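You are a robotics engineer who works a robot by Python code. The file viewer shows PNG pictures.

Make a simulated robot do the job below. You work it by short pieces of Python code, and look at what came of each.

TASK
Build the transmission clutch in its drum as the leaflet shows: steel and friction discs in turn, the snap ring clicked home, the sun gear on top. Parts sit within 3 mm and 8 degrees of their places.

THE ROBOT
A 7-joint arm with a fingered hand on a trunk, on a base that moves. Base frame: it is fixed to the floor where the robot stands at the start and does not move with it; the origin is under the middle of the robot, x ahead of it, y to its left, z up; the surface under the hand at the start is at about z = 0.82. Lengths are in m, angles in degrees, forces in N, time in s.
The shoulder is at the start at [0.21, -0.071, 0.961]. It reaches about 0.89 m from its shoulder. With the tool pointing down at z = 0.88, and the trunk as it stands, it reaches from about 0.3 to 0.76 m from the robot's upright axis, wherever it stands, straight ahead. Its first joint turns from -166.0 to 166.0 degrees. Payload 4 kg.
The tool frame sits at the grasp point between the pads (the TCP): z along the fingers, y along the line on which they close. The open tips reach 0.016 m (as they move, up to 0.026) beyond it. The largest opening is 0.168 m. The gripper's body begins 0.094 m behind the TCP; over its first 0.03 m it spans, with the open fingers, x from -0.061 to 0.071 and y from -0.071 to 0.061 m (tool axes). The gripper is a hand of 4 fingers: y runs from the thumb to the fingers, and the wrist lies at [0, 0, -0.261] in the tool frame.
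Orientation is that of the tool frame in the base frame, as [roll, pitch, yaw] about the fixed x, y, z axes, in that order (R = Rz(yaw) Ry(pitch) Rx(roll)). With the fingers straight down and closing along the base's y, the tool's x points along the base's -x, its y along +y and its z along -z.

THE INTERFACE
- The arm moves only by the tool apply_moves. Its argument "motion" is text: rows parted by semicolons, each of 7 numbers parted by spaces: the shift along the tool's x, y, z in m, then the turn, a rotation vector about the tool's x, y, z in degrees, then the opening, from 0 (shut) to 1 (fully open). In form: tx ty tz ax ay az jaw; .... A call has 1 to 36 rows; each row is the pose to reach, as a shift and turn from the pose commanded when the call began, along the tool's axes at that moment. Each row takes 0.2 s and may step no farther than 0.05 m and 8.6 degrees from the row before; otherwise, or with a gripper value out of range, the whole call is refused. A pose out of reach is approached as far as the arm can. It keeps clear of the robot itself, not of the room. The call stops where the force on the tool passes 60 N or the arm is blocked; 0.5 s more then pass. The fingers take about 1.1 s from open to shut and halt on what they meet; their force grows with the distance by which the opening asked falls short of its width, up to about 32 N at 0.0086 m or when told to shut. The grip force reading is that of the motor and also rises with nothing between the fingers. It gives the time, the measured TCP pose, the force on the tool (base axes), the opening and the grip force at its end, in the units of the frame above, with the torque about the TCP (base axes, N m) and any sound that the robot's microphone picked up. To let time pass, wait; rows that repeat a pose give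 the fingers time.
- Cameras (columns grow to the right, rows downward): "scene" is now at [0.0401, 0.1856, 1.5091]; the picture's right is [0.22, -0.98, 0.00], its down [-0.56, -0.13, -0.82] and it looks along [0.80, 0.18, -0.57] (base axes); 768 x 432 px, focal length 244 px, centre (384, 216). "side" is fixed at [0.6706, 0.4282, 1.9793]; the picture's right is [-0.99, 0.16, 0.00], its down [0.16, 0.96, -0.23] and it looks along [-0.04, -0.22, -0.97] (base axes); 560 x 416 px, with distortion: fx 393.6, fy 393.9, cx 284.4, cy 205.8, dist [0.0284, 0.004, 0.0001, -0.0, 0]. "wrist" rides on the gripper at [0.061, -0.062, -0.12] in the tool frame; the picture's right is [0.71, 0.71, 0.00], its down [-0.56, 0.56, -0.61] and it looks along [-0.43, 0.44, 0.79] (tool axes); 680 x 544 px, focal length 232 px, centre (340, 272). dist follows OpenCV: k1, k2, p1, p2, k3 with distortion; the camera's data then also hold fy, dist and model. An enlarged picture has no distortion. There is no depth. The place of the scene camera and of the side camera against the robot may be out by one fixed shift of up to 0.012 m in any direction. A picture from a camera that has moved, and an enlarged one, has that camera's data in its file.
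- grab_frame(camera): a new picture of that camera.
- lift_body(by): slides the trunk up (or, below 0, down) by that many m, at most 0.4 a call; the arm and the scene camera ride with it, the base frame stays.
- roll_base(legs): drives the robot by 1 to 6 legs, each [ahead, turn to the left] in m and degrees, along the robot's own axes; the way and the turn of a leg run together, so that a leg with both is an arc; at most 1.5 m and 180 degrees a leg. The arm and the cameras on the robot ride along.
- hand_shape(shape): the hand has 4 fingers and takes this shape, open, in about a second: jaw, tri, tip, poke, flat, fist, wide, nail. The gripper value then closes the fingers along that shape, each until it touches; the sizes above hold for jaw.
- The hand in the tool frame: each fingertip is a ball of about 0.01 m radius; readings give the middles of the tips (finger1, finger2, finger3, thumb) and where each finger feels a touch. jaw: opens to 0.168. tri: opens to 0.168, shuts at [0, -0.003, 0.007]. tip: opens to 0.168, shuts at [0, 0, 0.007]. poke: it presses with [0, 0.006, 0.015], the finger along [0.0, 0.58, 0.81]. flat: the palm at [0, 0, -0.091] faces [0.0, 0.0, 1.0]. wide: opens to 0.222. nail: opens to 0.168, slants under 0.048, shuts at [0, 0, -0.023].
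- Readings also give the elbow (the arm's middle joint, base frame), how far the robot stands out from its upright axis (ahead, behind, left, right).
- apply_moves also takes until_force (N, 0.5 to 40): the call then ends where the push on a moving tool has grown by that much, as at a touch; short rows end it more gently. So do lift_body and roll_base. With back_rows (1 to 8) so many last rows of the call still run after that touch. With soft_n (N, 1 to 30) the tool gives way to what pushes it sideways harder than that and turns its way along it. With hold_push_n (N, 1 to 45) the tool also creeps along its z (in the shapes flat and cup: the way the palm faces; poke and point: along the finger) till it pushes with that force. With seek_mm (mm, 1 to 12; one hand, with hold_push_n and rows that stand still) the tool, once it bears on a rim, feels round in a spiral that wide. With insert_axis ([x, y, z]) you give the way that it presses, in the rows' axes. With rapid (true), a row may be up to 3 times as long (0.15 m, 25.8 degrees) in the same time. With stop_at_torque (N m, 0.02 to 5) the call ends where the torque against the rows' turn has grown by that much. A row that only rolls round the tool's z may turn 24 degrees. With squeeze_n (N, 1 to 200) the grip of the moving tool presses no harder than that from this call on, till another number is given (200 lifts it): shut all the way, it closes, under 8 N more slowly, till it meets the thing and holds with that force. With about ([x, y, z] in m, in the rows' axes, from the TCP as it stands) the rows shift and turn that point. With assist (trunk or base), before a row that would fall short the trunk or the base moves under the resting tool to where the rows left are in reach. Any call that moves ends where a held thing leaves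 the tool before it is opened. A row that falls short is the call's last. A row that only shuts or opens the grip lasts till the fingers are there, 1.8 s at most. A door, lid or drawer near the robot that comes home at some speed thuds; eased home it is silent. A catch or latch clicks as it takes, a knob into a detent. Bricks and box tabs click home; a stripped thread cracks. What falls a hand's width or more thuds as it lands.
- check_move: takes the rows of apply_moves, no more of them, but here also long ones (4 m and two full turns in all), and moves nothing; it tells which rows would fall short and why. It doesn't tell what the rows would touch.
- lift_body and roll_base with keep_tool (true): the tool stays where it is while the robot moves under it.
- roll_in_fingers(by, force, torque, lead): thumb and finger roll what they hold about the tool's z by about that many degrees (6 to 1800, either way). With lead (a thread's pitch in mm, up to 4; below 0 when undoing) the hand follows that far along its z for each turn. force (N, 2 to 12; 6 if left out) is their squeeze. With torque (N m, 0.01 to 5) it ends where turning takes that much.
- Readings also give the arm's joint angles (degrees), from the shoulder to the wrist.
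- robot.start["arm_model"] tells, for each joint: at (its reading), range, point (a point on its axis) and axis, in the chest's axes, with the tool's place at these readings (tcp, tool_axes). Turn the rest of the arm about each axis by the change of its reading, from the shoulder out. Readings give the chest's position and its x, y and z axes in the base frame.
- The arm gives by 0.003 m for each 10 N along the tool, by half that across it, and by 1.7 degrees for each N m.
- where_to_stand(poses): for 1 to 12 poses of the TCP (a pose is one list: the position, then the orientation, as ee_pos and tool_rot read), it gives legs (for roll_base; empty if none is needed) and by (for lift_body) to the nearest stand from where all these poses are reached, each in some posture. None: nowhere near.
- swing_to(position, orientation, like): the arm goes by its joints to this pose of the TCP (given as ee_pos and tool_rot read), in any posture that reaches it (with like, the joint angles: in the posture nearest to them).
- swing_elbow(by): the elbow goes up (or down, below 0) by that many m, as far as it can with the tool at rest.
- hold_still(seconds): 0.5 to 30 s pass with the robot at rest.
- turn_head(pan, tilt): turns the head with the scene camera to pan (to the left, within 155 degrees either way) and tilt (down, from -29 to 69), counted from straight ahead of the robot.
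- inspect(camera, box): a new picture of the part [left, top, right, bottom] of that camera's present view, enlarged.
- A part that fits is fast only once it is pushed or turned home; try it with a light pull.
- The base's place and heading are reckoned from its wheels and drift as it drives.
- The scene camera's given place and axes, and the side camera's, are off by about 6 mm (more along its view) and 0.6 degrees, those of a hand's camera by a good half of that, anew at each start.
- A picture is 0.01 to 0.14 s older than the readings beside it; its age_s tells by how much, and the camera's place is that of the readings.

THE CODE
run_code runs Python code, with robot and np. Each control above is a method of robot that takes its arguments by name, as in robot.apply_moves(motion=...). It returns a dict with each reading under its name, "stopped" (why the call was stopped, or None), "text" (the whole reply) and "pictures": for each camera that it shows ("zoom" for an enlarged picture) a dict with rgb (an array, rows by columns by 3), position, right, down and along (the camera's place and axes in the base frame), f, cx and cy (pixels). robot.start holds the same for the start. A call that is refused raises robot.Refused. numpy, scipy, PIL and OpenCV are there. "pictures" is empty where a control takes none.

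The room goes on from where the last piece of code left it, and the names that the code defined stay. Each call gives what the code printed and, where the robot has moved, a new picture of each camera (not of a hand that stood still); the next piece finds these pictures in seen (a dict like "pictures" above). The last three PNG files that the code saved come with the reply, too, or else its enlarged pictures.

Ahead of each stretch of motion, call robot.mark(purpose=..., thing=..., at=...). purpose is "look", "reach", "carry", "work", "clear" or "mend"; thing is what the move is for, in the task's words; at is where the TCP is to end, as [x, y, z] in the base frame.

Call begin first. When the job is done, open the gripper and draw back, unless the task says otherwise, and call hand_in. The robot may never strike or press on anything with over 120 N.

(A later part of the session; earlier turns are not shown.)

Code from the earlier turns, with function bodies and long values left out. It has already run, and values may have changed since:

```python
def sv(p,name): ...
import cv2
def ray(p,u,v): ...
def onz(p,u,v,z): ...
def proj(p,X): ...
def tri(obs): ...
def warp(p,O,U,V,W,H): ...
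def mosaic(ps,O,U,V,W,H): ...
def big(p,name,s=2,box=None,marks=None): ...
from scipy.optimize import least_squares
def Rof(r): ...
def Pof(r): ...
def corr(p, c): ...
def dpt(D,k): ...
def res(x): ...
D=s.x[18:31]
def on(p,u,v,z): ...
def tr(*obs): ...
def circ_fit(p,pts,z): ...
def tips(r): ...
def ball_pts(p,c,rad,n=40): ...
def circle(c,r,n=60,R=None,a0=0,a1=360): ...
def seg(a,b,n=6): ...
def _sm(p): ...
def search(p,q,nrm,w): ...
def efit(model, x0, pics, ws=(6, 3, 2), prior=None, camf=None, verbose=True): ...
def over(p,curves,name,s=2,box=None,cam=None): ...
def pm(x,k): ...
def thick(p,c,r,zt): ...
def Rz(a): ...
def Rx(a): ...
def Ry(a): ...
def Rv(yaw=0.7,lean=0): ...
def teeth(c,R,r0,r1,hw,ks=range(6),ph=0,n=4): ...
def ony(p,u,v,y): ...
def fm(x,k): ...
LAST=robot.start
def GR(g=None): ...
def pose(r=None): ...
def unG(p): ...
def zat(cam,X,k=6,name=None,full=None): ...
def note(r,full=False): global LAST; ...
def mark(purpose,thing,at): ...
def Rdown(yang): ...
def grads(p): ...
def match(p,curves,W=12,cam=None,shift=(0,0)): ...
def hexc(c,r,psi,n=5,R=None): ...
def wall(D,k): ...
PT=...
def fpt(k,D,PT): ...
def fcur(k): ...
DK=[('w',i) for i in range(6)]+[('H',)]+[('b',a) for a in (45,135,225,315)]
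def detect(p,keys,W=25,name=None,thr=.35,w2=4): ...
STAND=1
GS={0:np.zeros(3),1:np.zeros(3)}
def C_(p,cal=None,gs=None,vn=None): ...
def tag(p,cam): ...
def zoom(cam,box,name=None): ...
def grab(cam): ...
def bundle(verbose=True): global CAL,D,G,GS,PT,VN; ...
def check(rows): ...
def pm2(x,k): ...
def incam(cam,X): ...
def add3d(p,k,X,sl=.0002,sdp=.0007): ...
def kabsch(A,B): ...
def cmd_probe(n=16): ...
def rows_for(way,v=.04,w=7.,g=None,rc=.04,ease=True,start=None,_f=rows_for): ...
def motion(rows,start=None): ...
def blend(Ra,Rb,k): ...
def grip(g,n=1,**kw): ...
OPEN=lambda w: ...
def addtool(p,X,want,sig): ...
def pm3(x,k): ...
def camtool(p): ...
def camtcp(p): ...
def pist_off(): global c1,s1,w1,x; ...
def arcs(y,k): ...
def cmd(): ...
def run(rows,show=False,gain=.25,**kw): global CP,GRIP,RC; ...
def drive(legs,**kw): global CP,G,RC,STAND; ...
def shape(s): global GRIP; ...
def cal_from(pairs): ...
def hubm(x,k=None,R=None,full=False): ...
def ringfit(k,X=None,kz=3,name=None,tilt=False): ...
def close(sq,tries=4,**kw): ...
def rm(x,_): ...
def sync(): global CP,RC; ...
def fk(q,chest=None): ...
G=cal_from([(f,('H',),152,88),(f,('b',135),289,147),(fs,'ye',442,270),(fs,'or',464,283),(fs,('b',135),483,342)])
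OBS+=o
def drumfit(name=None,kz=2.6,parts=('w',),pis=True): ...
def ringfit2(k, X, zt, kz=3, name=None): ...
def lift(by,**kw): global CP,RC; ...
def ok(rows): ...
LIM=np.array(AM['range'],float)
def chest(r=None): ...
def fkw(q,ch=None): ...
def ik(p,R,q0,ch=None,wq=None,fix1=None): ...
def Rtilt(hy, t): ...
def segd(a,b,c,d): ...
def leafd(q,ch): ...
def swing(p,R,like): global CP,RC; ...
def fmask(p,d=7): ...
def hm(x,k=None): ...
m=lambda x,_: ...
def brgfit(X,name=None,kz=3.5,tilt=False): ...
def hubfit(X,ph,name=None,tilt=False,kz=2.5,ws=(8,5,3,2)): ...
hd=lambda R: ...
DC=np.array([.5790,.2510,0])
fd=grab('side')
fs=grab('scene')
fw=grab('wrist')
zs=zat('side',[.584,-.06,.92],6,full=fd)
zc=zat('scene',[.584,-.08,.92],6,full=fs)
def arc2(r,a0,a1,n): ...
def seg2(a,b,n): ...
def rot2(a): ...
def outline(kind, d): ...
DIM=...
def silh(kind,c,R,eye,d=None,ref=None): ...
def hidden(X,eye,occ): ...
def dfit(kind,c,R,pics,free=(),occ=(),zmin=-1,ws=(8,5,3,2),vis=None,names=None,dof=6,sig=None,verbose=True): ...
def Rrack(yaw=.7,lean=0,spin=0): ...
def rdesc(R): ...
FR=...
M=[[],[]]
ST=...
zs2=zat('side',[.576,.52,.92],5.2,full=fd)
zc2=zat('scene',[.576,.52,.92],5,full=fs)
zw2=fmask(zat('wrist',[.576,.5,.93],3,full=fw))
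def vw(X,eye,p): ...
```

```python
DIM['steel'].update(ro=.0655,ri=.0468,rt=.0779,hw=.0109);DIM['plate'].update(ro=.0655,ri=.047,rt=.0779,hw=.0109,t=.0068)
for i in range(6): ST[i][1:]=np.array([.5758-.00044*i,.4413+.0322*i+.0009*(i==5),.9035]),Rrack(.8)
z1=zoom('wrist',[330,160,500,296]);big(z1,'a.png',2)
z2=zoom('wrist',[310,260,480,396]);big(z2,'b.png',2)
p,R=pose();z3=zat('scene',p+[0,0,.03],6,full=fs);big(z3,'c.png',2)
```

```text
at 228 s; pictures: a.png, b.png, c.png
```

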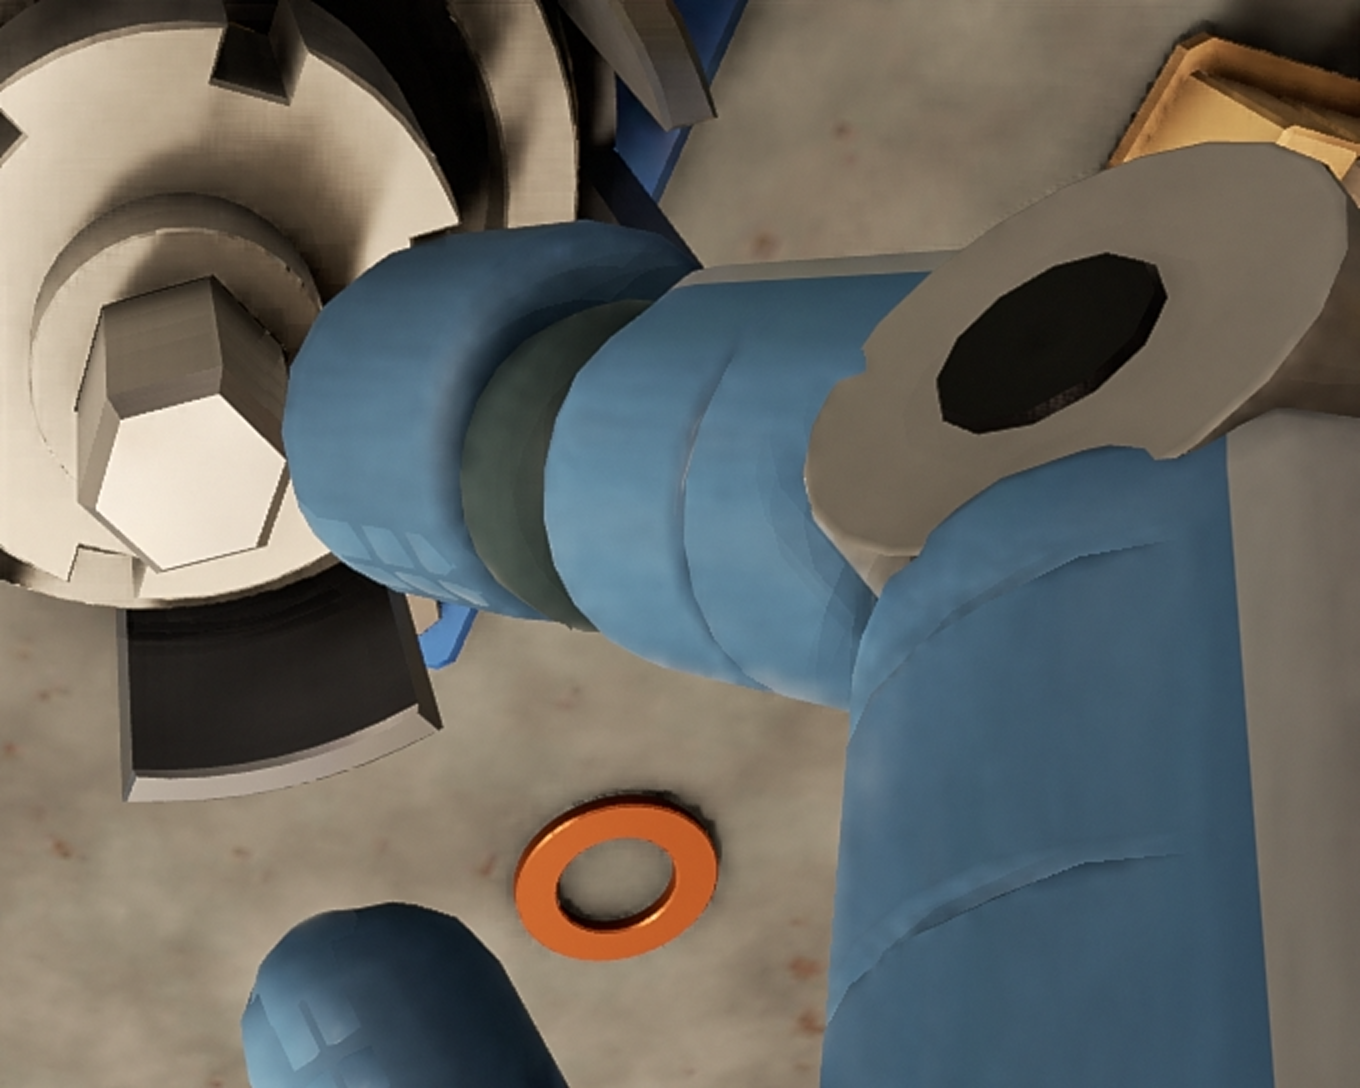

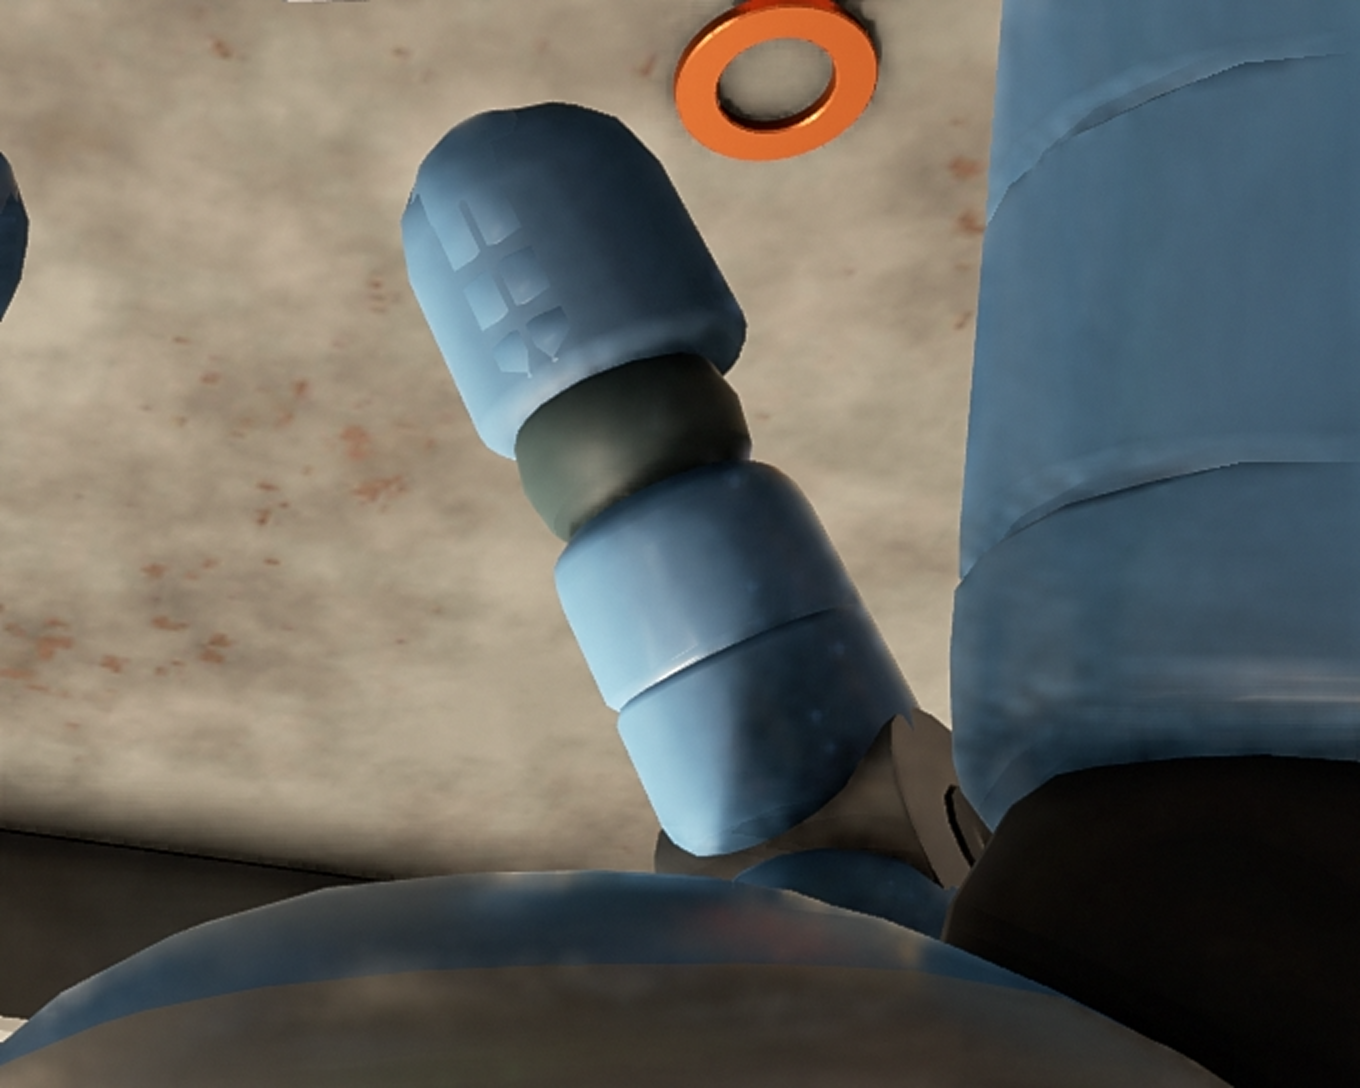

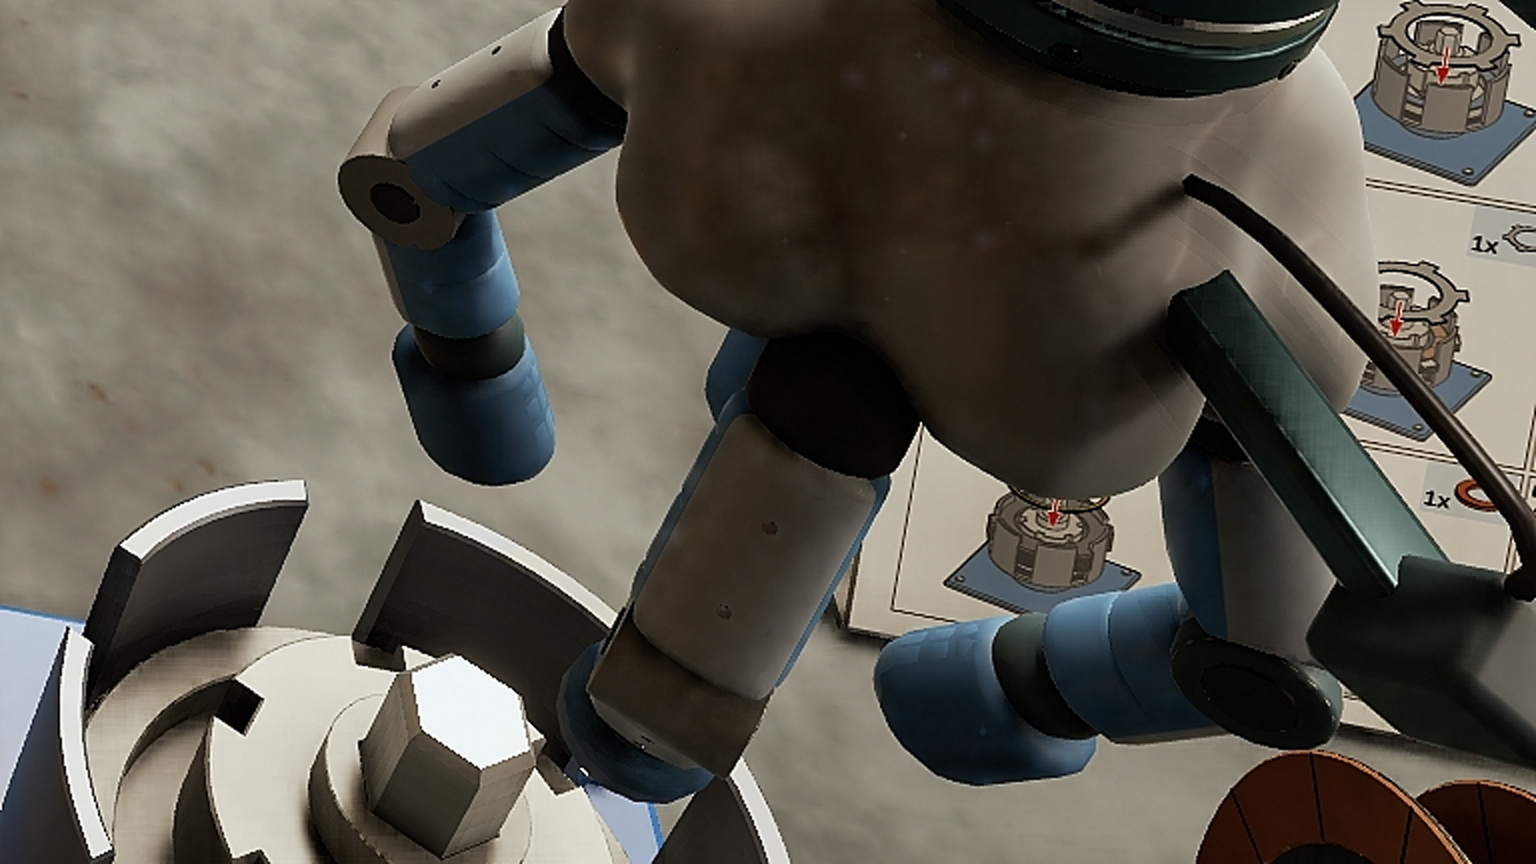

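```python
BALL=np.array([0,0,.007])
def pickpose(item,Rp,sg=1,ang=120):
    kind,c,R=item;R=R@Rz(-90) if kind=='snap' else R
    u=R@np.array([np.cos(np.radians(ang)),np.sin(np.radians(ang)),0]);z=-u;y=-R[:,2]*sg;Rt=np.c_[np.cross(y,z),y,z]
    return c+Rp*u-Rt@BALL,Rt
def placeR(beta,up=1,yaw=.75):
    z=np.array([1.,0,0]);y=np.array([0,0,-1.*up]);return Rz(yaw)@Ry(beta)@np.c_[np.cross(y,z),y,z]
def marg(q): return np.min(np.minimum(q-LIM[:,0],LIM[:,1]-q))
for bx,by,bh in [(-.1,.29,0),(-.17,.29,0),(-.17,.22,0),(-.17,.36,0),(-.1,.40,0)]:
  for cz in (1.10,1.0):
    ch=(np.array([bx,by,cz]),Rz(bh));print('stand',bx,by,cz)
    for q1 in (20,55):
        out=[]
        for nm,(p,R),q0 in [('snap',pickpose(FR[6],.062),[q1,-q1,40,70,0,50,-90]),('plate',pickpose(ST[5],.072),[q1,-q1,40,70,0,50,-90]),('up',(np.array([.5,.251,1.0]),placeR(4)),[q1,-q1,0,120,0,-30,-160]),('dn',(np.array([.5,.251,.92]),placeR(4)),[q1,-q1,0,120,0,-30,-160]),('dn-',(np.array([.5,.251,.92]),placeR(4,-1)),[q1,-q1,0,120,0,-30,0])]:
            q,e=ik(p,R,q0,ch,fix1=q1);out.append('%s %s %s'%(nm,q.round().astype(int).tolist(),'' if e<1e-3 else 'X%.3f'%e))
        print('  ',' | '.join(out))
```

```text
stand -0.1 0.29 1.1
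   snap [20, 36, 46, 68, -35, 43, -117]  | plate [20, -77, 41, 72, 35, 43, -63]  | up [21, -76, 45, 147, 84, -22, -83] X0.078 | dn [20, -21, 61, 147, 7, -115, -172] X0.026 | dn- [20, -24, 61, 147, -6, -115, -5] X0.021
   snap [55, -12, 41, 75, -26, 38, -113]  | plate [55, -111, 68, 25, 42, 55, -77] X0.025 | up [55, -103, 42, 146, 84, -42, -88] X0.022 | dn [55, -105, 58, 136, 84, -39, -83] X0.038 | dn- [55, -68, 59, 138, -43, -107, -41] 
stand -0.1 0.29 1.0
   snap [20, 39, 51, 38, -61, 61, -88] X0.002 | plate [20, -80, 47, 41, 62, 61, -93]  | up [21, -63, -9, 147, 52, -14, -145] X0.079 | dn [21, -75, 41, 147, 84, -22, -86] X0.080 | dn- [21, -75, 41, 147, 84, -22, 93] X0.080
   snap [55, -11, 38, 60, -37, 54, -100]  | plate [54, -111, 57, 28, 45, 58, -83] X0.043 | up [55, -103, 18, 147, 72, -38, -113] X0.012 | dn [55, -103, 39, 147, 84, -42, -90] X0.017 | dn- [55, -103, 39, 147, 84, -42, 90] X0.017
stand -0.17 0.29 1.1
   snap [20, 31, 67, 28, -45, 56, -98] X0.001 | plate [20, -71, 57, 44, 39, 52, -76]  | up [20, -23, 35, 147, 8, -90, -172] X0.016 | dn [20, -22, 54, 141, 7, -101, -172] X0.011 | dn- [20, -22, 54, 141, -6, -101, -6] 
   snap [55, -17, 59, 43, -29, 50, -102]  | plate [54, -104, 72, 20, 31, 51, -75] X0.048 | up [55, -91, 51, 130, 83, -54, -95]  | dn [55, -65, 53, 127, 6, -85, -172] X0.035 | dn- [55, -60, 64, 122, -67, -95, -66] 
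stand -0.17 0.29 1.0
   snap [20, 30, 56, 31, -48, 60, -91] X0.019 | plate [20, -72, 53, 32, 51, 61, -92] X0.016 | up [20, -37, 4, 147, 29, -51, -155] X0.029 | dn [20, -24, 31, 147, 8, -86, -172] X0.022 | dn- [20, -19, 32, 147, -20, -87, -20] X0.020
   snap [55, -16, 57, 28, -41, 62, -87] X0.013 | plate [54, -103, 62, 22, 33, 55, -79] X0.063 | up [55, -87, 19, 135, 51, -47, -136]  | dn [55, -91, 44, 132, 77, -54, -103]  | dn- [55, -91, 44, 132, 77, -54, 77] 
stand -0.17 0.22 1.1
   snap [20, 23, 45, 69, -27, 40, -112]  | plate [20, -75, 68, 25, 42, 55, -78] X0.024 | up [20, -64, 42, 145, 84, -46, -89] X0.021 | dn [20, -29, 53, 140, 5, -98, -172] X0.037 | dn- [20, -30, 58, 137, -40, -105, -39] 
   snap [55, -25, 46, 67, -19, 39, -105]  | plate [54, -106, 74, 18, 27, 46, -69] X0.079 | up [55, -102, 50, 121, 77, -43, -105]  | dn [55, -102, 69, 111, 84, -44, -94] X0.001 | dn- [55, -102, 69, 111, 84, -44, 86] X0.001
stand -0.17 0.22 1.0
   snap [20, 25, 44, 50, -41, 57, -95]  | plate [19, -74, 57, 28, 44, 58, -84] X0.042 | up [20, -64, 17, 147, 69, -42, -116] X0.010 | dn [20, -64, 39, 147, 84, -46, -91] X0.016 | dn- [20, -64, 39, 147, 84, -46, 89] X0.016
   snap [55, -24, 44, 50, -29, 57, -94]  | plate [54, -106, 65, 19, 28, 50, -73] X0.092 | up [55, -100, 26, 126, 60, -37, -130]  | dn [55, -101, 45, 123, 74, -42, -110]  | dn- [55, -101, 45, 123, 74, -42, 70] 
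stand -0.17 0.36 1.1
   snap [20, 33, 71, 24, -39, 53, -105] X0.029 | plate [20, -64, 40, 74, 26, 40, -69]  | up [20, -18, 40, 147, 46, -94, -134] X0.006 | dn [20, -14, 57, 139, 29, -103, -152]  | dn- [20, -14, 57, 139, 29, -103, 28] 
   snap [55, -11, 71, 22, -35, 55, -99] X0.020 | plate [55, -101, 69, 23, 36, 56, -82] X0.020 | up [55, -60, 34, 137, 8, -77, -172] X0.008 | dn [55, -59, 54, 129, 7, -88, -172] X0.011 | dn- [55, -55, 54, 129, -17, -89, -17] 
stand -0.17 0.36 1.0
   snap [20, 33, 60, 26, -42, 57, -99] X0.045 | plate [20, -66, 39, 56, 40, 57, -84]  | up [20, -19, 5, 147, 9, -56, -172] X0.038 | dn [20, -20, 38, 147, 58, -93, -122] X0.012 | dn- [20, 18, 39, 147, -84, -50, -89] X0.021
   snap [55, -11, 60, 25, -37, 59, -94] X0.035 | plate [54, -100, 58, 25, 38, 59, -86] X0.037 | up [55, -65, 12, 140, 17, -56, -165]  | dn [55, -77, 43, 136, 76, -68, -103]  | dn- [55, -77, 43, 136, 76, -68, 77] 
stand -0.1 0.4 1.1
   snap [20, 42, 69, 26, -46, 54, -107] X0.027 | plate [20, -66, 23, 102, 25, 31, -62]  | up [20, -2, 48, 147, 60, -115, -123] X0.041 | dn [20, -4, 59, 147, 39, -115, -146] X0.016 | dn- [20, 54, 64, 147, -84, -13, -118] X0.041
   snap [55, -2, 68, 26, -44, 56, -100] X0.010 | plate [55, -104, 45, 65, 31, 44, -69]  | up [55, -56, 38, 147, 18, -94, -162] X0.020 | dn [55, -54, 55, 142, 9, -103, -171]  | dn- [55, -54, 55, 142, 9, -103, 9] 
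stand -0.1 0.4 1.0
   snap [20, 42, 58, 29, -49, 57, -101] X0.044 | plate [20, -68, 17, 89, 33, 47, -72]  | up [21, -17, -18, 147, 9, -20, -172] X0.092 | dn [20, -1, 45, 147, 68, -115, -115] X0.046 | dn- [20, 48, 41, 147, -84, -13, -96] X0.045
   snap [55, -2, 57, 29, -47, 59, -94] X0.028 | plate [55, -106, 50, 36, 55, 62, -96] X0.004 | up [56, -60, 1, 147, 9, -50, -172] X0.038 | dn [55, -57, 35, 147, 27, -91, -153] X0.027 | dn- [55, -57, 35, 147, 27, -91, 27] X0.027
at 228 s; pictures: none, as the robot has not moved
```

```python
def carry_way(item,Rp,beta=4,zh=1.0,clear=.13):
    p,R=pickpose(item,Rp);Rq=placeR(beta,-1);ph=np.array([DC[0]-Rp,DC[1],zh])-Rq@BALL
    a=p+[0,0,.05];b=p+[-.05*clear/.13,0,.05+.085*clear/.13]
    return [(a,R),(b,R),(ph+[-.015,0,.045],Rq),(ph,Rq)]
for bx,by,cz in [(-.2,.25,1.03),(-.23,.25,1.05),(-.2,.25,.98)]:
  ch=(np.array([bx,by,cz]),np.eye(3));print('stand',bx,by,cz)
  for it,Rp in [(FR[5],.06),(ST[0],.072),(ST[5],.072),(FR[6],.063)]:
    p,R=pickpose(it,Rp);az=np.degrees(np.arctan2(p[1]-by,p[0]-.13-bx));q,e=ik(p,R,[-az,0,40,70,0,50,-90],ch)
    way=carry_way(it,Rp);way.append((way[-1][0]-[0,0,.08],way[-1][1]))
    rows=rows_for(way,v=.04,w=8,rc=.04,start=(p,R));Q=[q];E=0
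    for a,B,g in rows:
        q,e=ik(a,B,q,ch);Q.append(q);E=max(E,e)
    Q=np.array(Q);print('  ',it[0],len(rows),'start',Q[0].round(),'end',Q[-1].round(),'err %.4f'%E,'margin',round(min(marg(q) for q in Q)),'maxstep',abs(np.diff(Q,axis=0)).max().round())
```

```text
stand -0.2 0.25 1.03
   cush 22 start [ 36.  -1.  47.  50. -30.  53. -98.] end [ -9.   6.  39. 142.  34. -86.  34.] err 0.0101 margin 0 maxstep 34.0
   steel 22 start [-22.   2.  22.  88.  13.  41. -81.] end [-41.  80.  53. 127. -84. -50. -86.] err 0.0000 margin 0 maxstep 29.0
   plate 22 start [-37.   1.  41.  57.  28.  53. -82.] end [-108.  134.   63.   76.  -35.  -38.  -25.] err 0.0083 margin 0 maxstep 82.0
   snap 22 start [ 39.  -1.  59.  28. -42.  61. -88.] end [-13.  10.  40. 141.  43. -87.  43.] err 0.0191 margin 0 maxstep 39.0
stand -0.23 0.25 1.05
   cush 22 start [ 35.  -0.  62.  27. -36.  60. -90.] end [  7.  -5.  43. 134. -20. -82. -20.] err 0.0127 margin 5 maxstep 27.0
   steel 22 start [-20.   1.  29.  81.  12.  41. -82.] end [  9.  -7.  43. 136. -22. -85. -22.] err 0.0000 margin 2 maxstep 10.0
   plate 22 start [-35.   1.  51.  44.  29.  56. -85.] end [-108.  131.   71.   62.  -30.  -35.  -20.] err 0.0097 margin 0 maxstep 75.0
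   snap 22 start [ 37.  -0.  64.  24. -36.  60. -91.] end [  7.  -5.  43. 135. -19. -83. -19.] err 0.0218 margin 4 maxstep 18.0
stand -0.2 0.25 0.98
   cush 22 start [ 38.  -2.  53.  31. -44.  64. -83.] end [  3.   1.  22. 146. -15. -74. -15.] err 0.0266 margin 0 maxstep 27.0
   steel 22 start [-22.   2.  21.  80.  15.  50. -85.] end [-26.  62.  40. 140. -83. -53. -84.] err 0.0001 margin 0 maxstep 26.0
   plate 22 start [ -39.    2.   49.   34.   45.   66. -100.] end [ -46.   65.   61.    2.   84.  115. -111.] err 0.2120 margin 0 maxstep 23.0
   snap 22 start [ 40.  -2.  54.  29. -42.  63. -85.] end [  6.   4.  27. 146. -43. -75. -43.] err 0.0353 margin 0 maxstep 24.0
at 228 s; pictures: none, as the robot has not moved
```

```python
def pickpose(item,Rp,sg=1,ang=120,ob=0,tang=0):
    kind,c,R=item;R=R@Rz(-90) if kind=='snap' else R
    e=lambda a:R@np.array([np.cos(np.radians(a)),np.sin(np.radians(a)),0]);z=-e(ang+ob);y=-R[:,2]*sg;Rt=np.c_[np.cross(y,z),y,z]
    return c+Rp*e(ang)+tang*e(ang+90)-Rt@BALL,Rt
def best(p,R,ch,q6,q7):
    o=[]
    for q1 in (-70,-35,0,35,70):
        q,e=ik(p,R,[q1,-q1,40,90,0,q6,q7],ch,wq=[2e-6,2e-6,1e-6,1e-6,4e-5,1e-6,1e-6]);o.append((e>5e-4,abs(q[4])//8,abs(q[0]),e,q))
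    o.sort(key=lambda a:a[:3]);return o[0][4],o[0][3]
for ob,sg in ((0,1),(10,1),(10,-1)):
  for bx,by,cz in [(-.26,.25,1.03),(-.26,.25,.97),(-.30,.25,1.03)]:
    ch=(np.array([bx,by,cz]),np.eye(3));out=[]
    for nm,it,Rp in [('snap',FR[6],.063),('f5',FR[4],.059),('s1',ST[0],.072),('pl',ST[5],.072)]:
        p,R=pickpose(it,Rp,sg,ob=ob);p=p+[0,0,.04];az=np.degrees(np.arctan2(p[1]-by,p[0]-.15-bx));q,e=ik(p,R,[-az,0,40,70,0,50,-90*sg],ch);out.append('%s %s%s'%(nm,q.round().astype(int).tolist(),'' if e<1e-3 else 'X%.3f'%e))
    for z in (1.0,.925):
        q,e=best(np.array([.5,.251,z]),placeR(4,-1,.75-ob*sg),ch,-60,0);out.append('z%.2f %s%s'%(z,q.round().astype(int).tolist(),'' if e<1e-3 else 'X%.3f'%e))
    print(ob,sg,(bx,by,cz),' '.join(out))
```

```text
0 1 (-0.26, 0.25, 1.03) snap [35, -1, 60, 22, -30, 60, -92]X0.034 f5 [32, -1, 58, 24, -33, 64, -87]X0.016 s1 [-20, 1, 36, 58, 16, 56, -88] pl [-34, 2, 56, 25, 33, 64, -94]X0.020 z1.00 [2, -3, 20, 136, 0, -62, 0] z0.93 [2, -3, 37, 133, 0, -75, 0]
0 1 (-0.26, 0.25, 0.97) snap [36, -2, 55, 23, -30, 63, -91]X0.048 f5 [32, -3, 53, 25, -31, 66, -86]X0.030 s1 [-25, 6, 44, 31, 32, 73, -105]X0.002 pl [-35, 4, 50, 25, 32, 66, -94]X0.035 z1.00 [2, -3, 8, 135, 0, -49, 0] z0.93 [2, -3, 23, 135, 0, -65, 0]
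0 1 (-0.3, 0.25, 1.03) snap [32, -1, 63, 19, -24, 57, -96]X0.051 f5 [29, -1, 62, 20, -25, 61, -91]X0.033 s1 [-21, 3, 55, 24, 25, 70, -99]X0.002 pl [-31, 1, 60, 21, 26, 62, -89]X0.037 z1.00 [2, -3, 25, 126, 0, -57, 0] z0.93 [2, -3, 40, 123, 0, -69, 0]
10 1 (-0.26, 0.25, 1.03) snap [38, -1, 61, 23, -38, 52, -88]X0.013 f5 [33, -1, 49, 46, -31, 46, -93] s1 [-21, 1, 26, 79, 15, 36, -84] pl [-37, 1, 51, 37, 36, 51, -92] z1.00 [-34, 43, 25, 127, 0, -58, 0] z0.93 [-34, 43, 40, 124, 0, -70, 0]
10 1 (-0.26, 0.25, 0.97) snap [38, -2, 55, 24, -38, 54, -85]X0.026 f5 [35, -2, 53, 26, -40, 58, -81]X0.007 s1 [-22, 2, 26, 67, 18, 47, -89] pl [-38, 3, 51, 26, 41, 58, -100]X0.013 z1.00 [-33, 42, 14, 126, 1, -46, 0] z0.93 [-34, 43, 28, 127, 0, -60, 0]
10 1 (-0.3, 0.25, 1.03) snap [35, -1, 64, 20, -31, 50, -91]X0.030 f5 [31, -1, 63, 21, -32, 53, -87]X0.011 s1 [-20, 1, 36, 63, 15, 41, -86] pl [-34, 1, 60, 22, 33, 54, -94]X0.014 z1.00 [-36, 45, 31, 116, 1, -52, 0] z0.93 [-37, 46, 44, 112, 0, -63, 0]
10 -1 (-0.26, 0.25, 1.03) snap [38, -1, 61, 23, -38, 52, 92]X0.013 f5 [33, -1, 49, 46, -31, 46, 87] s1 [-21, 1, 26, 79, 15, 36, 96] pl [-37, 1, 51, 37, 36, 51, 88] z1.00 [40, -51, 27, 124, 0, -56, 0] z0.93 [40, -51, 41, 121, 0, -68, 0]
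10 -1 (-0.26, 0.25, 0.97) snap [38, -2, 55, 24, -38, 54, 95]X0.026 f5 [35, -2, 53, 26, -40, 58, 99]X0.008 s1 [-22, 2, 26, 67, 18, 47, 91] pl [-38, 3, 51, 26, 41, 58, 80]X0.013 z1.00 [40, -50, 16, 123, -1, -45, -1] z0.93 [40, -51, 29, 123, 0, -59, 0]
10 -1 (-0.3, 0.25, 1.03) snap [35, -1, 64, 20, -31, 50, 89]X0.030 f5 [31, -1, 63, 21, -32, 53, 93]X0.011 s1 [-20, 1, 36, 63, 15, 41, 94] pl [-34, 1, 60, 22, 33, 54, 86]X0.014 z1.00 [43, -54, 33, 111, -1, -50, -1] z0.93 [44, -55, 46, 108, 0, -60, 0]
at 228 s; pictures: none, as the robot has not moved
```

```python
seenp={}
for k,v in list(globals().items()):
    if isinstance(v,dict) and v.get('cam') in('scene','wrist') and 'rgb' in v: seenp[id(v)]=(k,v)
for o_ in OBS:
    if o_[0]['cam']!='side': seenp.setdefault(id(o_[0]),('obs',o_[0]))
box=np.concatenate([seg([-.55,-.1,0],[-.55,.6,0],15),seg([-.55,.6,0],[-.1,.6,0],10),seg([-.1,-.1,0],[-.55,-.1,0],10)]);n=0
for k,v in seenp.values():
    cam=C_(v);dep=(box-cam['position'])@cam['along'];q=proj(cam,box);H,W=v['rgb'].shape[:2];fr=np.mean((dep>0)&(q[:,0]>0)&(q[:,0]<W)&(q[:,1]>0)&(q[:,1]<H))
    if fr>.3:
        print(k,v['cam'],v.get('stand'),fr)
        if n<3: over(v,[box[dep>0]],'abc'[n]+'.png',1.5);n+=1
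```

```text
at 228 s; pictures: none, as the robot has not moved
```

```python
mark('look','floor behind the robot',pose()[0])
r=note(robot.turn_head(pan=155,tilt=62));f=grab('scene');over(f,[box],'a.png',1.6)
```

```text
t 230.8 p [0.5706 0.2339 1.0616] rot [-180.0, 0.0, 150.7] F [0.3, 0.0, -0.7] M [0.0, -0.03, 0.03] w 0.0562 g 0.1 stop None
at 231 s; pictures: scene, wrist, side, a.png
```

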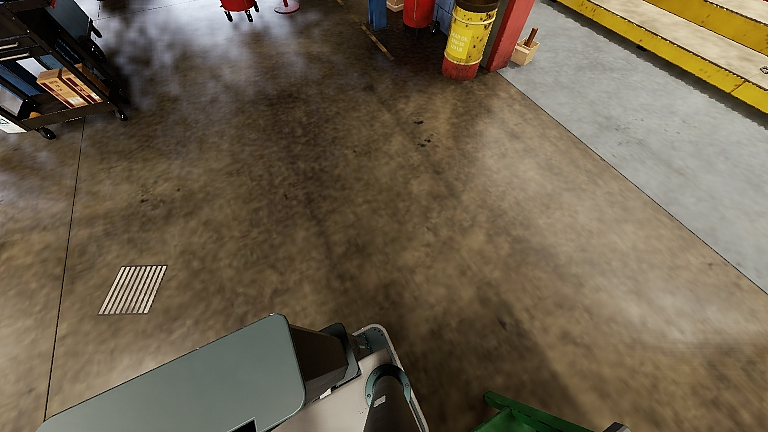

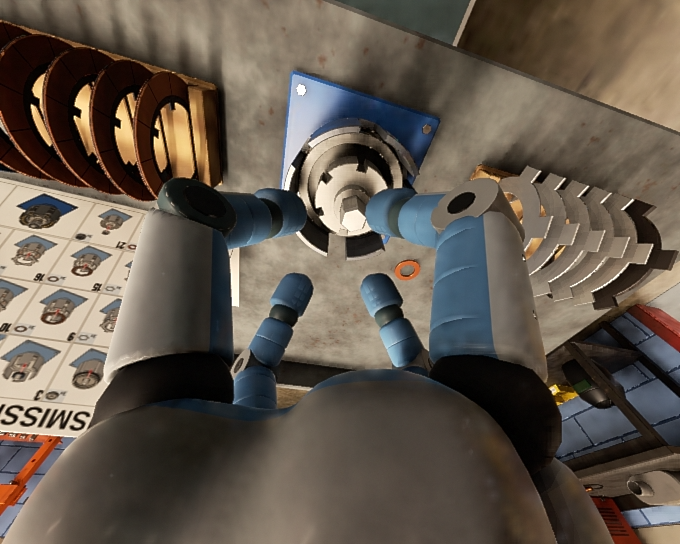

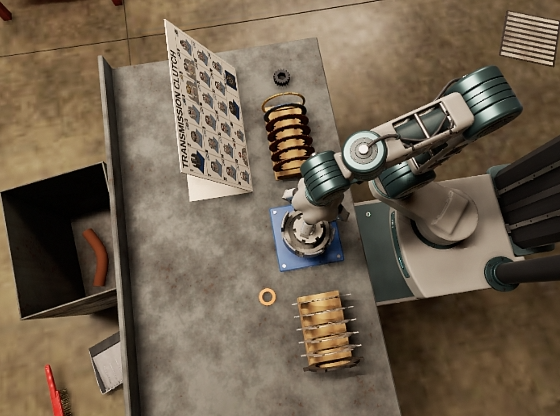

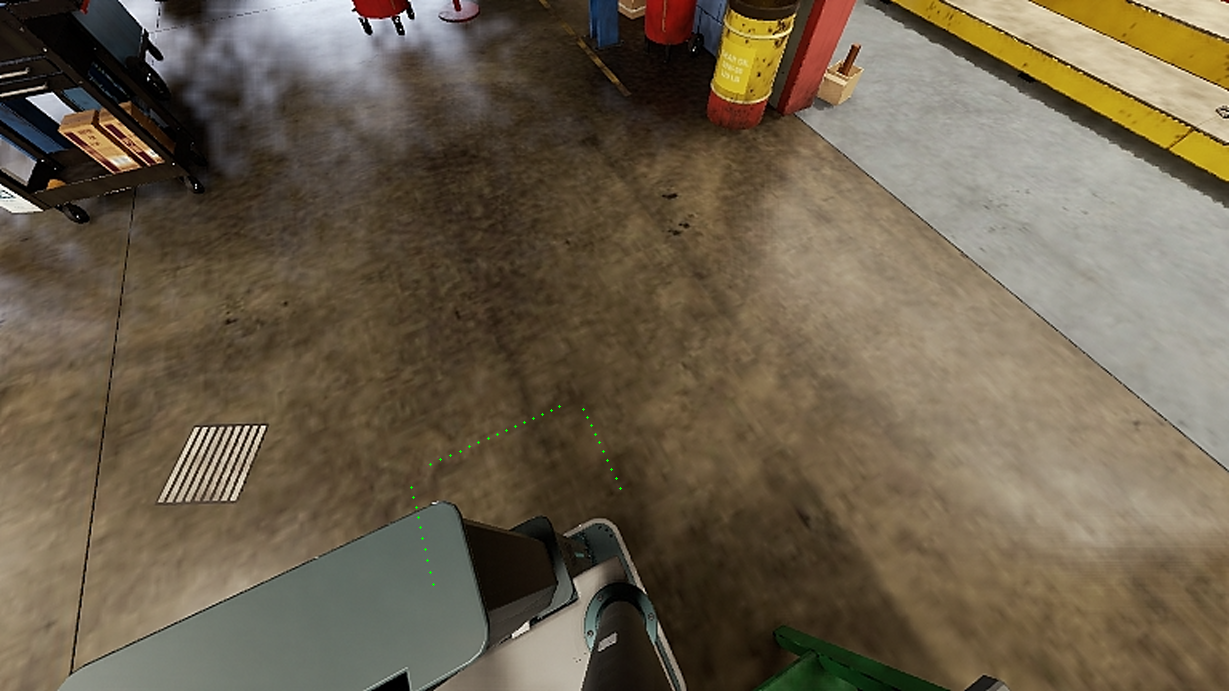

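```python
pc,Rc_=pickpose(FR[5],.06,ob=10);mark('reach','cushion ring',pc)
r=note(robot.turn_head(pan=-26,tilt=35))
r=drive([[-.395,14]]);r=note(robot.lift_body(by=-.05));CP=Pof(r);RC=Rof(r)
fs=grab('scene');z1=zat('scene',[.58,.251,.90],5,full=fs)
o=detect(z1,DK,W=40,name='a.png')
z2=zat('scene',[.72,.41,.83],6,full=fs);o+=detect(z2,['or'],W=40)
print(chest()[0]);big(fs,'s.png',1.5)
```

```text
t 233.9 p [0.5706 0.2339 1.0616] rot [-180.0, 0.0, 150.7] F [0.3, -0.7, 0.1] M [0.02, 0.0, -0.02] w 0.0562 g 0.1 stop None
t 236.2 p [0.172  0.284  1.0603] rot [180.0, 0.1, 164.5] F [-0.3, -0.1, -0.6] M [0.0, 0.0, 0.02] w 0.0562 g 0.1 stop None
    base [-0.2217, 0.2749, 14.3] q [41.5, -56.3, -21.6, 126.3, -0.2, 75.3, -45.1]
t 237.5 p [0.1711 0.286  1.0103] rot [180.0, 0.0, 164.5] F [0.7, 0.1, -0.1] M [0.02, -0.02, 0.01] w 0.0562 g 0.0 stop None
scene shift [-1.8  3.6] [('w', 0), ('w', 1), ('w', 2), ('b', 45), ('b', 135)]
scene shift [-2.2  3.9] ['or']
[-0.2295  0.2422  1.0518]
at 237 s; pictures: scene, wrist, side, a.png, s.png
```

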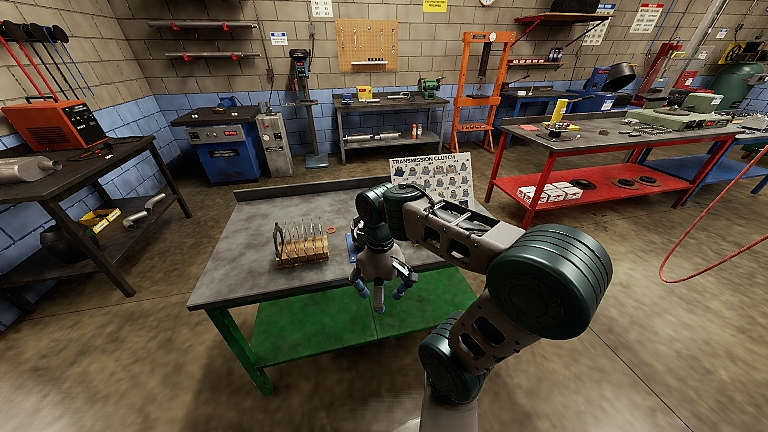

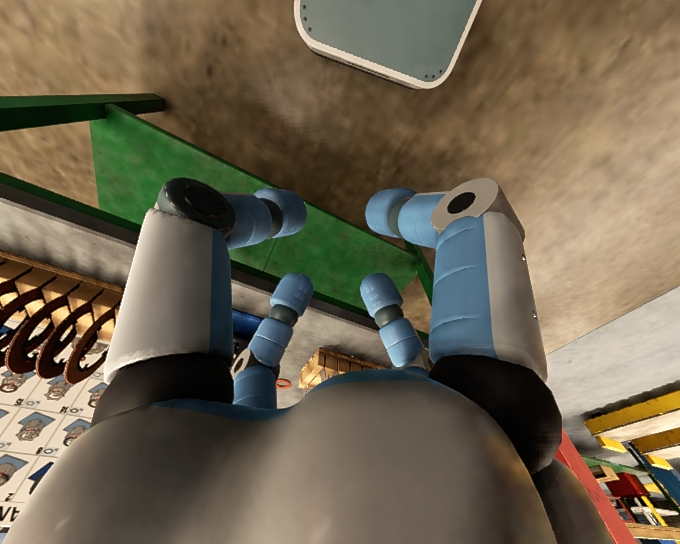

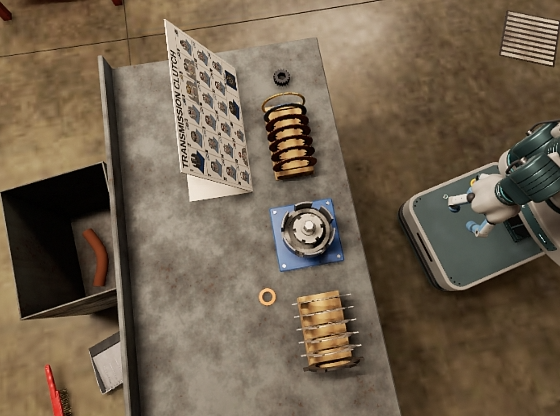

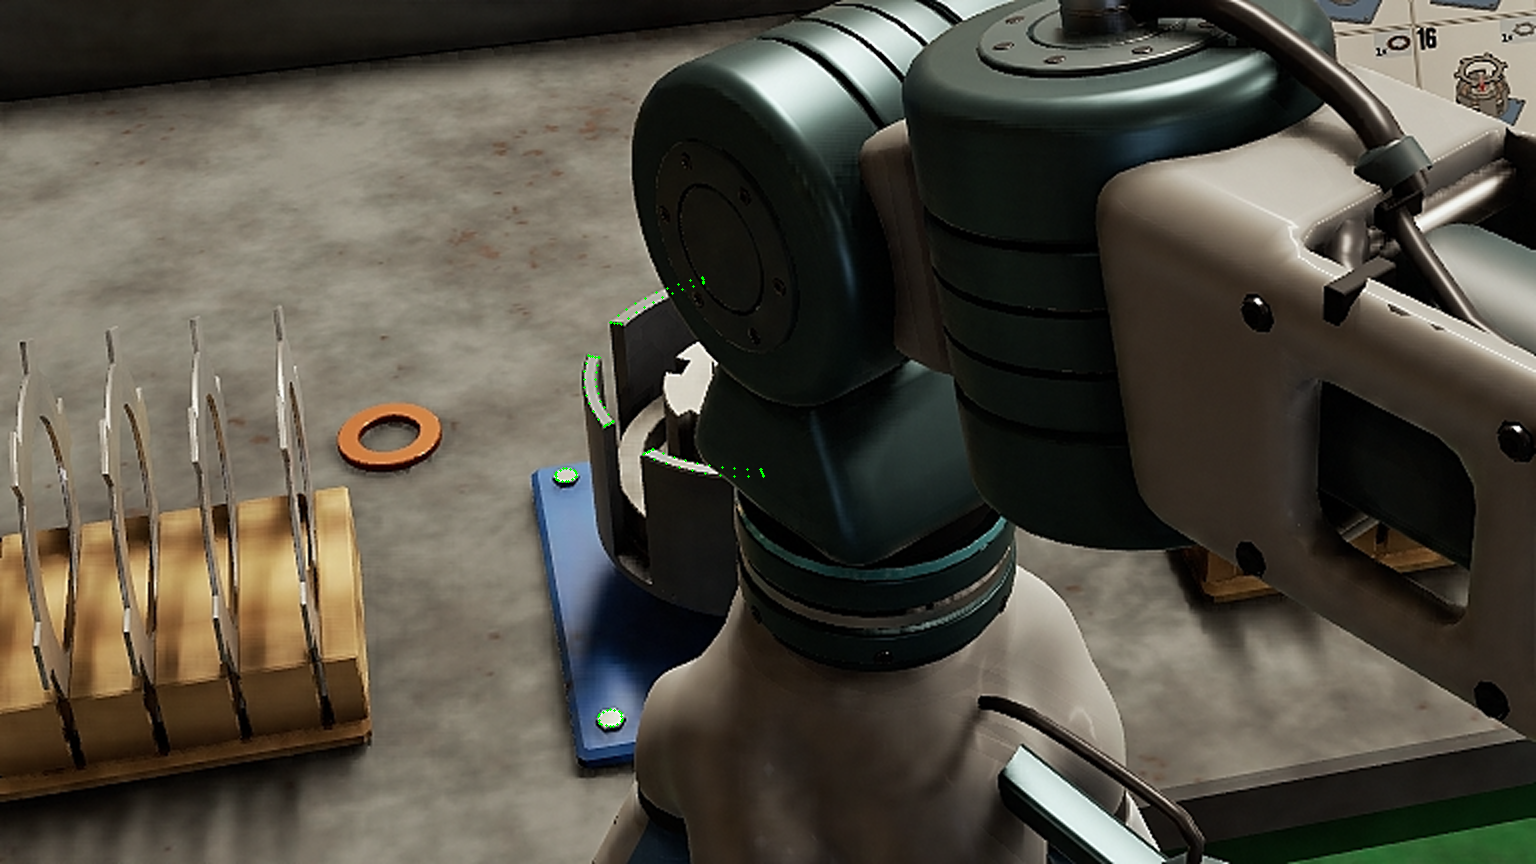

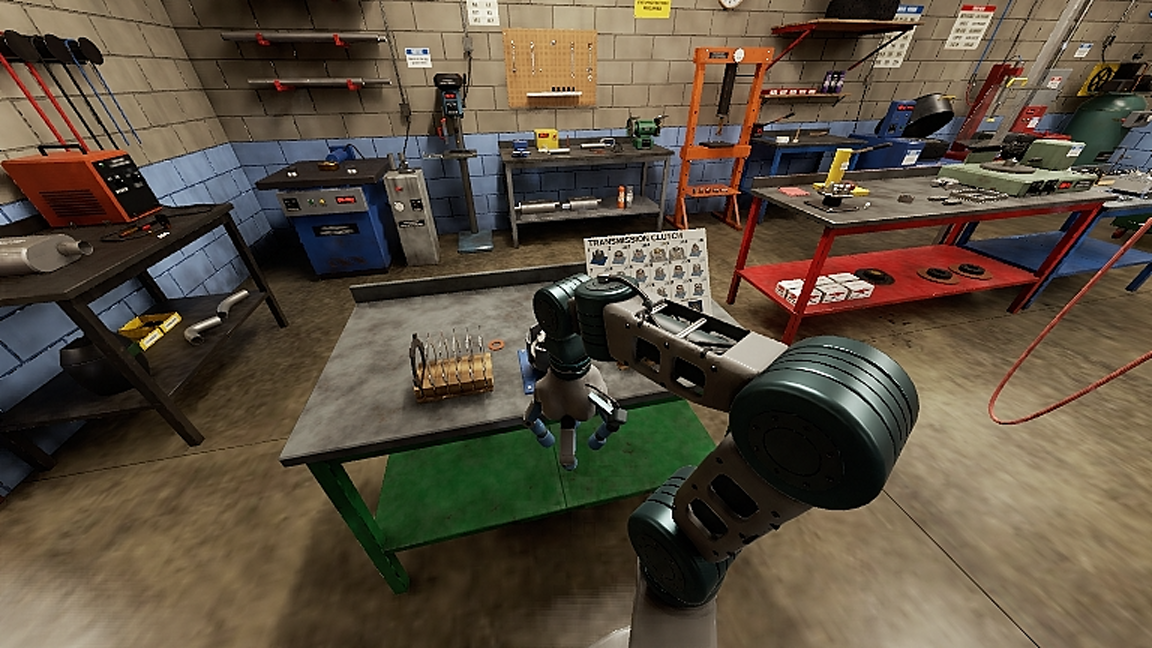

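```python
def standfit(o,sig=(.004,.004,.4)):
    global G
    g0=GS[STAND].copy();ctr=chest()[0]
    def f(g):
        gs=dict(GS);gs[STAND]=g;r=[(proj(C_(p,None,gs),fpt(k,D,PT))-[u,v])/.8 for p,k,u,v in o]
        A,t=GR(g);A0,t0=GR(g0);b=np.array(LAST['chest position'])
        return np.r_[np.concatenate(r),((A@b+t-A0@b-t0)[:2])/sig[:2],(g[2]-g0[2])/sig[2]]
    s=least_squares(f,g0,x_scale=[.001,.001,.1]);GS[STAND]=s.x;G=s.x;print('stand',g0,'->',s.x,'res',np.abs(s.fun).round(1))
standfit(o);sync();O5=list(o)
SG=-1;OB=10
pc,Rp_=pickpose(FR[5],.0595,SG,ob=OB);pre=pc-.03*Rp_[:,2]
r=shape('tip')
rows=rows_for([(pc-.12*Rp_[:,2]+[0,.03,0],Rp_),(pre,Rp_)],v=.04,w=8,rc=.05,g=(1.,OPEN(.012)))
print(len(rows))
if ok(rows+[(pc,Rp_,OPEN(.012)),(pc+[0,0,.045],Rp_,0.)]): r=run(rows,show=True,squeeze_n=7)
```

```text
stand [-0.0114 -0.0341 -0.7888] -> [-0.0074 -0.0352 -0.864 ] res [0.9 0.4 0.2 0.3 0.3 0.1 0.4 0.3 0.3 0.1 0.3 0.  1.1 0.2 0.2]
t 238.4 p [0.1754 0.2845 1.0101] rot [180.0, 0.0, 164.5] F [0.7, -0.7, 0.5] M [-0.04, 0.01, 0.01] w 0.1658 g 0.1 stop None
25
t 243.9 p [ 0.5304 -0.1051  0.9771] rot [-179.9, -40.0, 1.5] F [0.5, 0.4, -0.1] M [-0.02, 0.02, 0.0] w 0.0133 g 0.1 stop None
    joints allow a turn about the tool's z of: [90.0, -250.0]
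    err mm [ 0.7 -0.1  2.7] deg [ 0.08  0.   -0.15] q [52.5, -1.7, 41.3, 65.8, -29.3, 35.5, 77.2] chest z 1.0518
    tips [[0.1227, 0.0, -0.0123], [-0.0001, 0.0134, 0.0065], [-0.1229, -0.0001, -0.012], [-0.0001, -0.0151, 0.0058]]
at 244 s; pictures: scene, wrist, side
```

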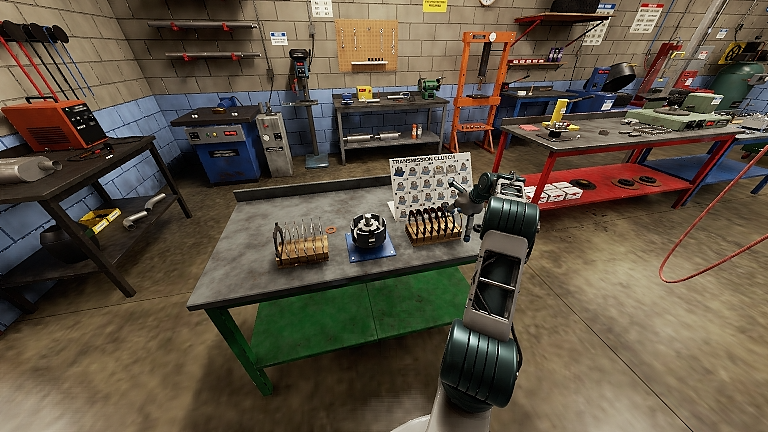

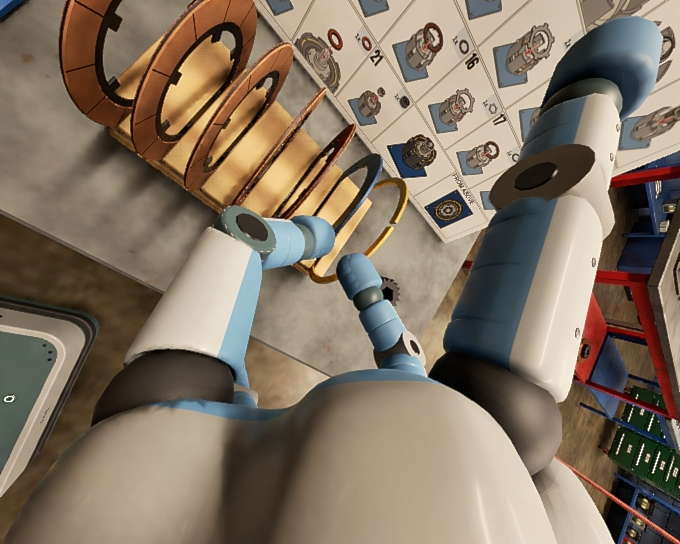

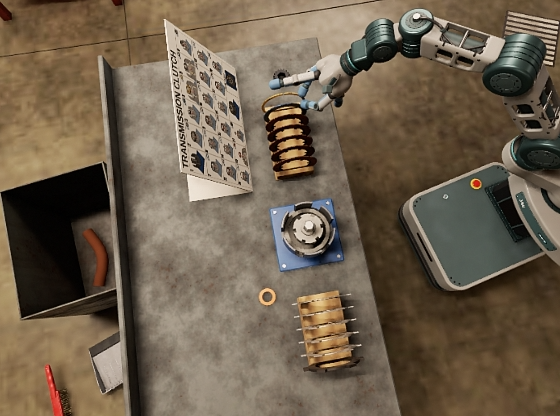

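```python
def handmask(p,f=None,grow=.003):
    # False where the pinch fingers, idle fingers or palm are, for any camera
    P_,R_=camtcp(f) if f is not None else pose();cam=C_(p);H,W=p['rgb'].shape[:2];M=np.zeros((H,W),np.uint8);tp=np.array(LAST['fingertips'])
    for t_,ax in zip(tp,([1,0,0],[0,1,0],[-1,0,0],[0,-1,0])):
        ax=np.array(ax,float);r_=t_@ax;pip=ax*(.049+.5*(r_-.01) if r_<.07 else .083)+[0,0,-.045 if r_<.07 else -.052];base=ax*.045+[0,0,-.1]
        for a,b,r0,r1 in ((t_,pip,.0108,.0125),(pip,base,.014,.014)):
            for s in np.linspace(0,1,14):
                X=P_+R_@(a+s*(b-a));dz=(X-cam['position'])@cam['along']
                if dz>.015:
                    u,v=proj(cam,X)
                    if abs(u)<5000 and abs(v)<5000: cv2.circle(M,(int(u),int(v)),int(cam['f']*(r0+s*(r1-r0)+grow)/dz),1,-1)
    if p['cam']=='wrist':
        full=C_(f);pl=np.array([[0,544],[0,500],[95,400],[250,385],[330,365],[440,370],[560,420],[680,544]],float)
        X=np.array([full['position']+.05*(full['along']+(u-full['cx'])/full['f']*full['right']+(v-full['cy'])/full['f']*full['down']) for u,v in pl]);cv2.fillPoly(M,[proj(cam,X).astype(np.int32)],1)
    p['mask']=M==0;return p
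def rackfit(items,use,X,kz=2.6,name=None,ws=(10,6,3,2),d0=(0,0,0)):
    f=grab('wrist');w=handmask(zat('wrist',X,kz,full=f),f);cam=C_(w);eye=cam['position'];Cs=[];d0=np.array(d0,float)
    for i in use:
        for Y in silh(*items[i],eye):
            q=proj(cam,Y+d0);m=(Y[:,2]>.871)&~hidden(Y,eye-d0,[it for j,it in enumerate(items) if j!=i and it is not None])&(q[:,0]>4)&(q[:,0]<676)&(q[:,1]>4)&(q[:,1]<540)
            idx=np.where(m)[0];Cs+=[Y[g] for g in np.split(idx,np.where(np.diff(idx)>1)[0]+1) if len(g)>2]
    x=efit(lambda x,_:[Y+x for Y in Cs],d0,[w],ws=ws,prior=lambda x:(x-d0)/.004);P_,R_=camtcp(f);print('rack shift mm',(x*1000).round(1),'tcp(cam)',P_)
    if name:
        v=dict(w);v['rgb']=(np.asarray(w['rgb'])*np.where(w['mask'],1,.6)[...,None]).astype(np.uint8);over(v,[Y+x for Y in Cs],name,2,cam=cam)
    return x,P_,R_
x,P_,R_=rackfit(FR,[2,3,4,5,6],FR[4][1]+[0,0,.03],2.4,'a.png')
print('pinch target in tool mm',(R_.T@(pc+x-P_)*1000).round(1))
```

```text
n [460] med 0.48
rack shift mm [2.  0.4 2.5] tcp(cam) [ 0.5303 -0.1063  0.9783]
pinch target in tool mm [ 0.2 -1.7 32.1]
at 244 s; pictures: a.png
```

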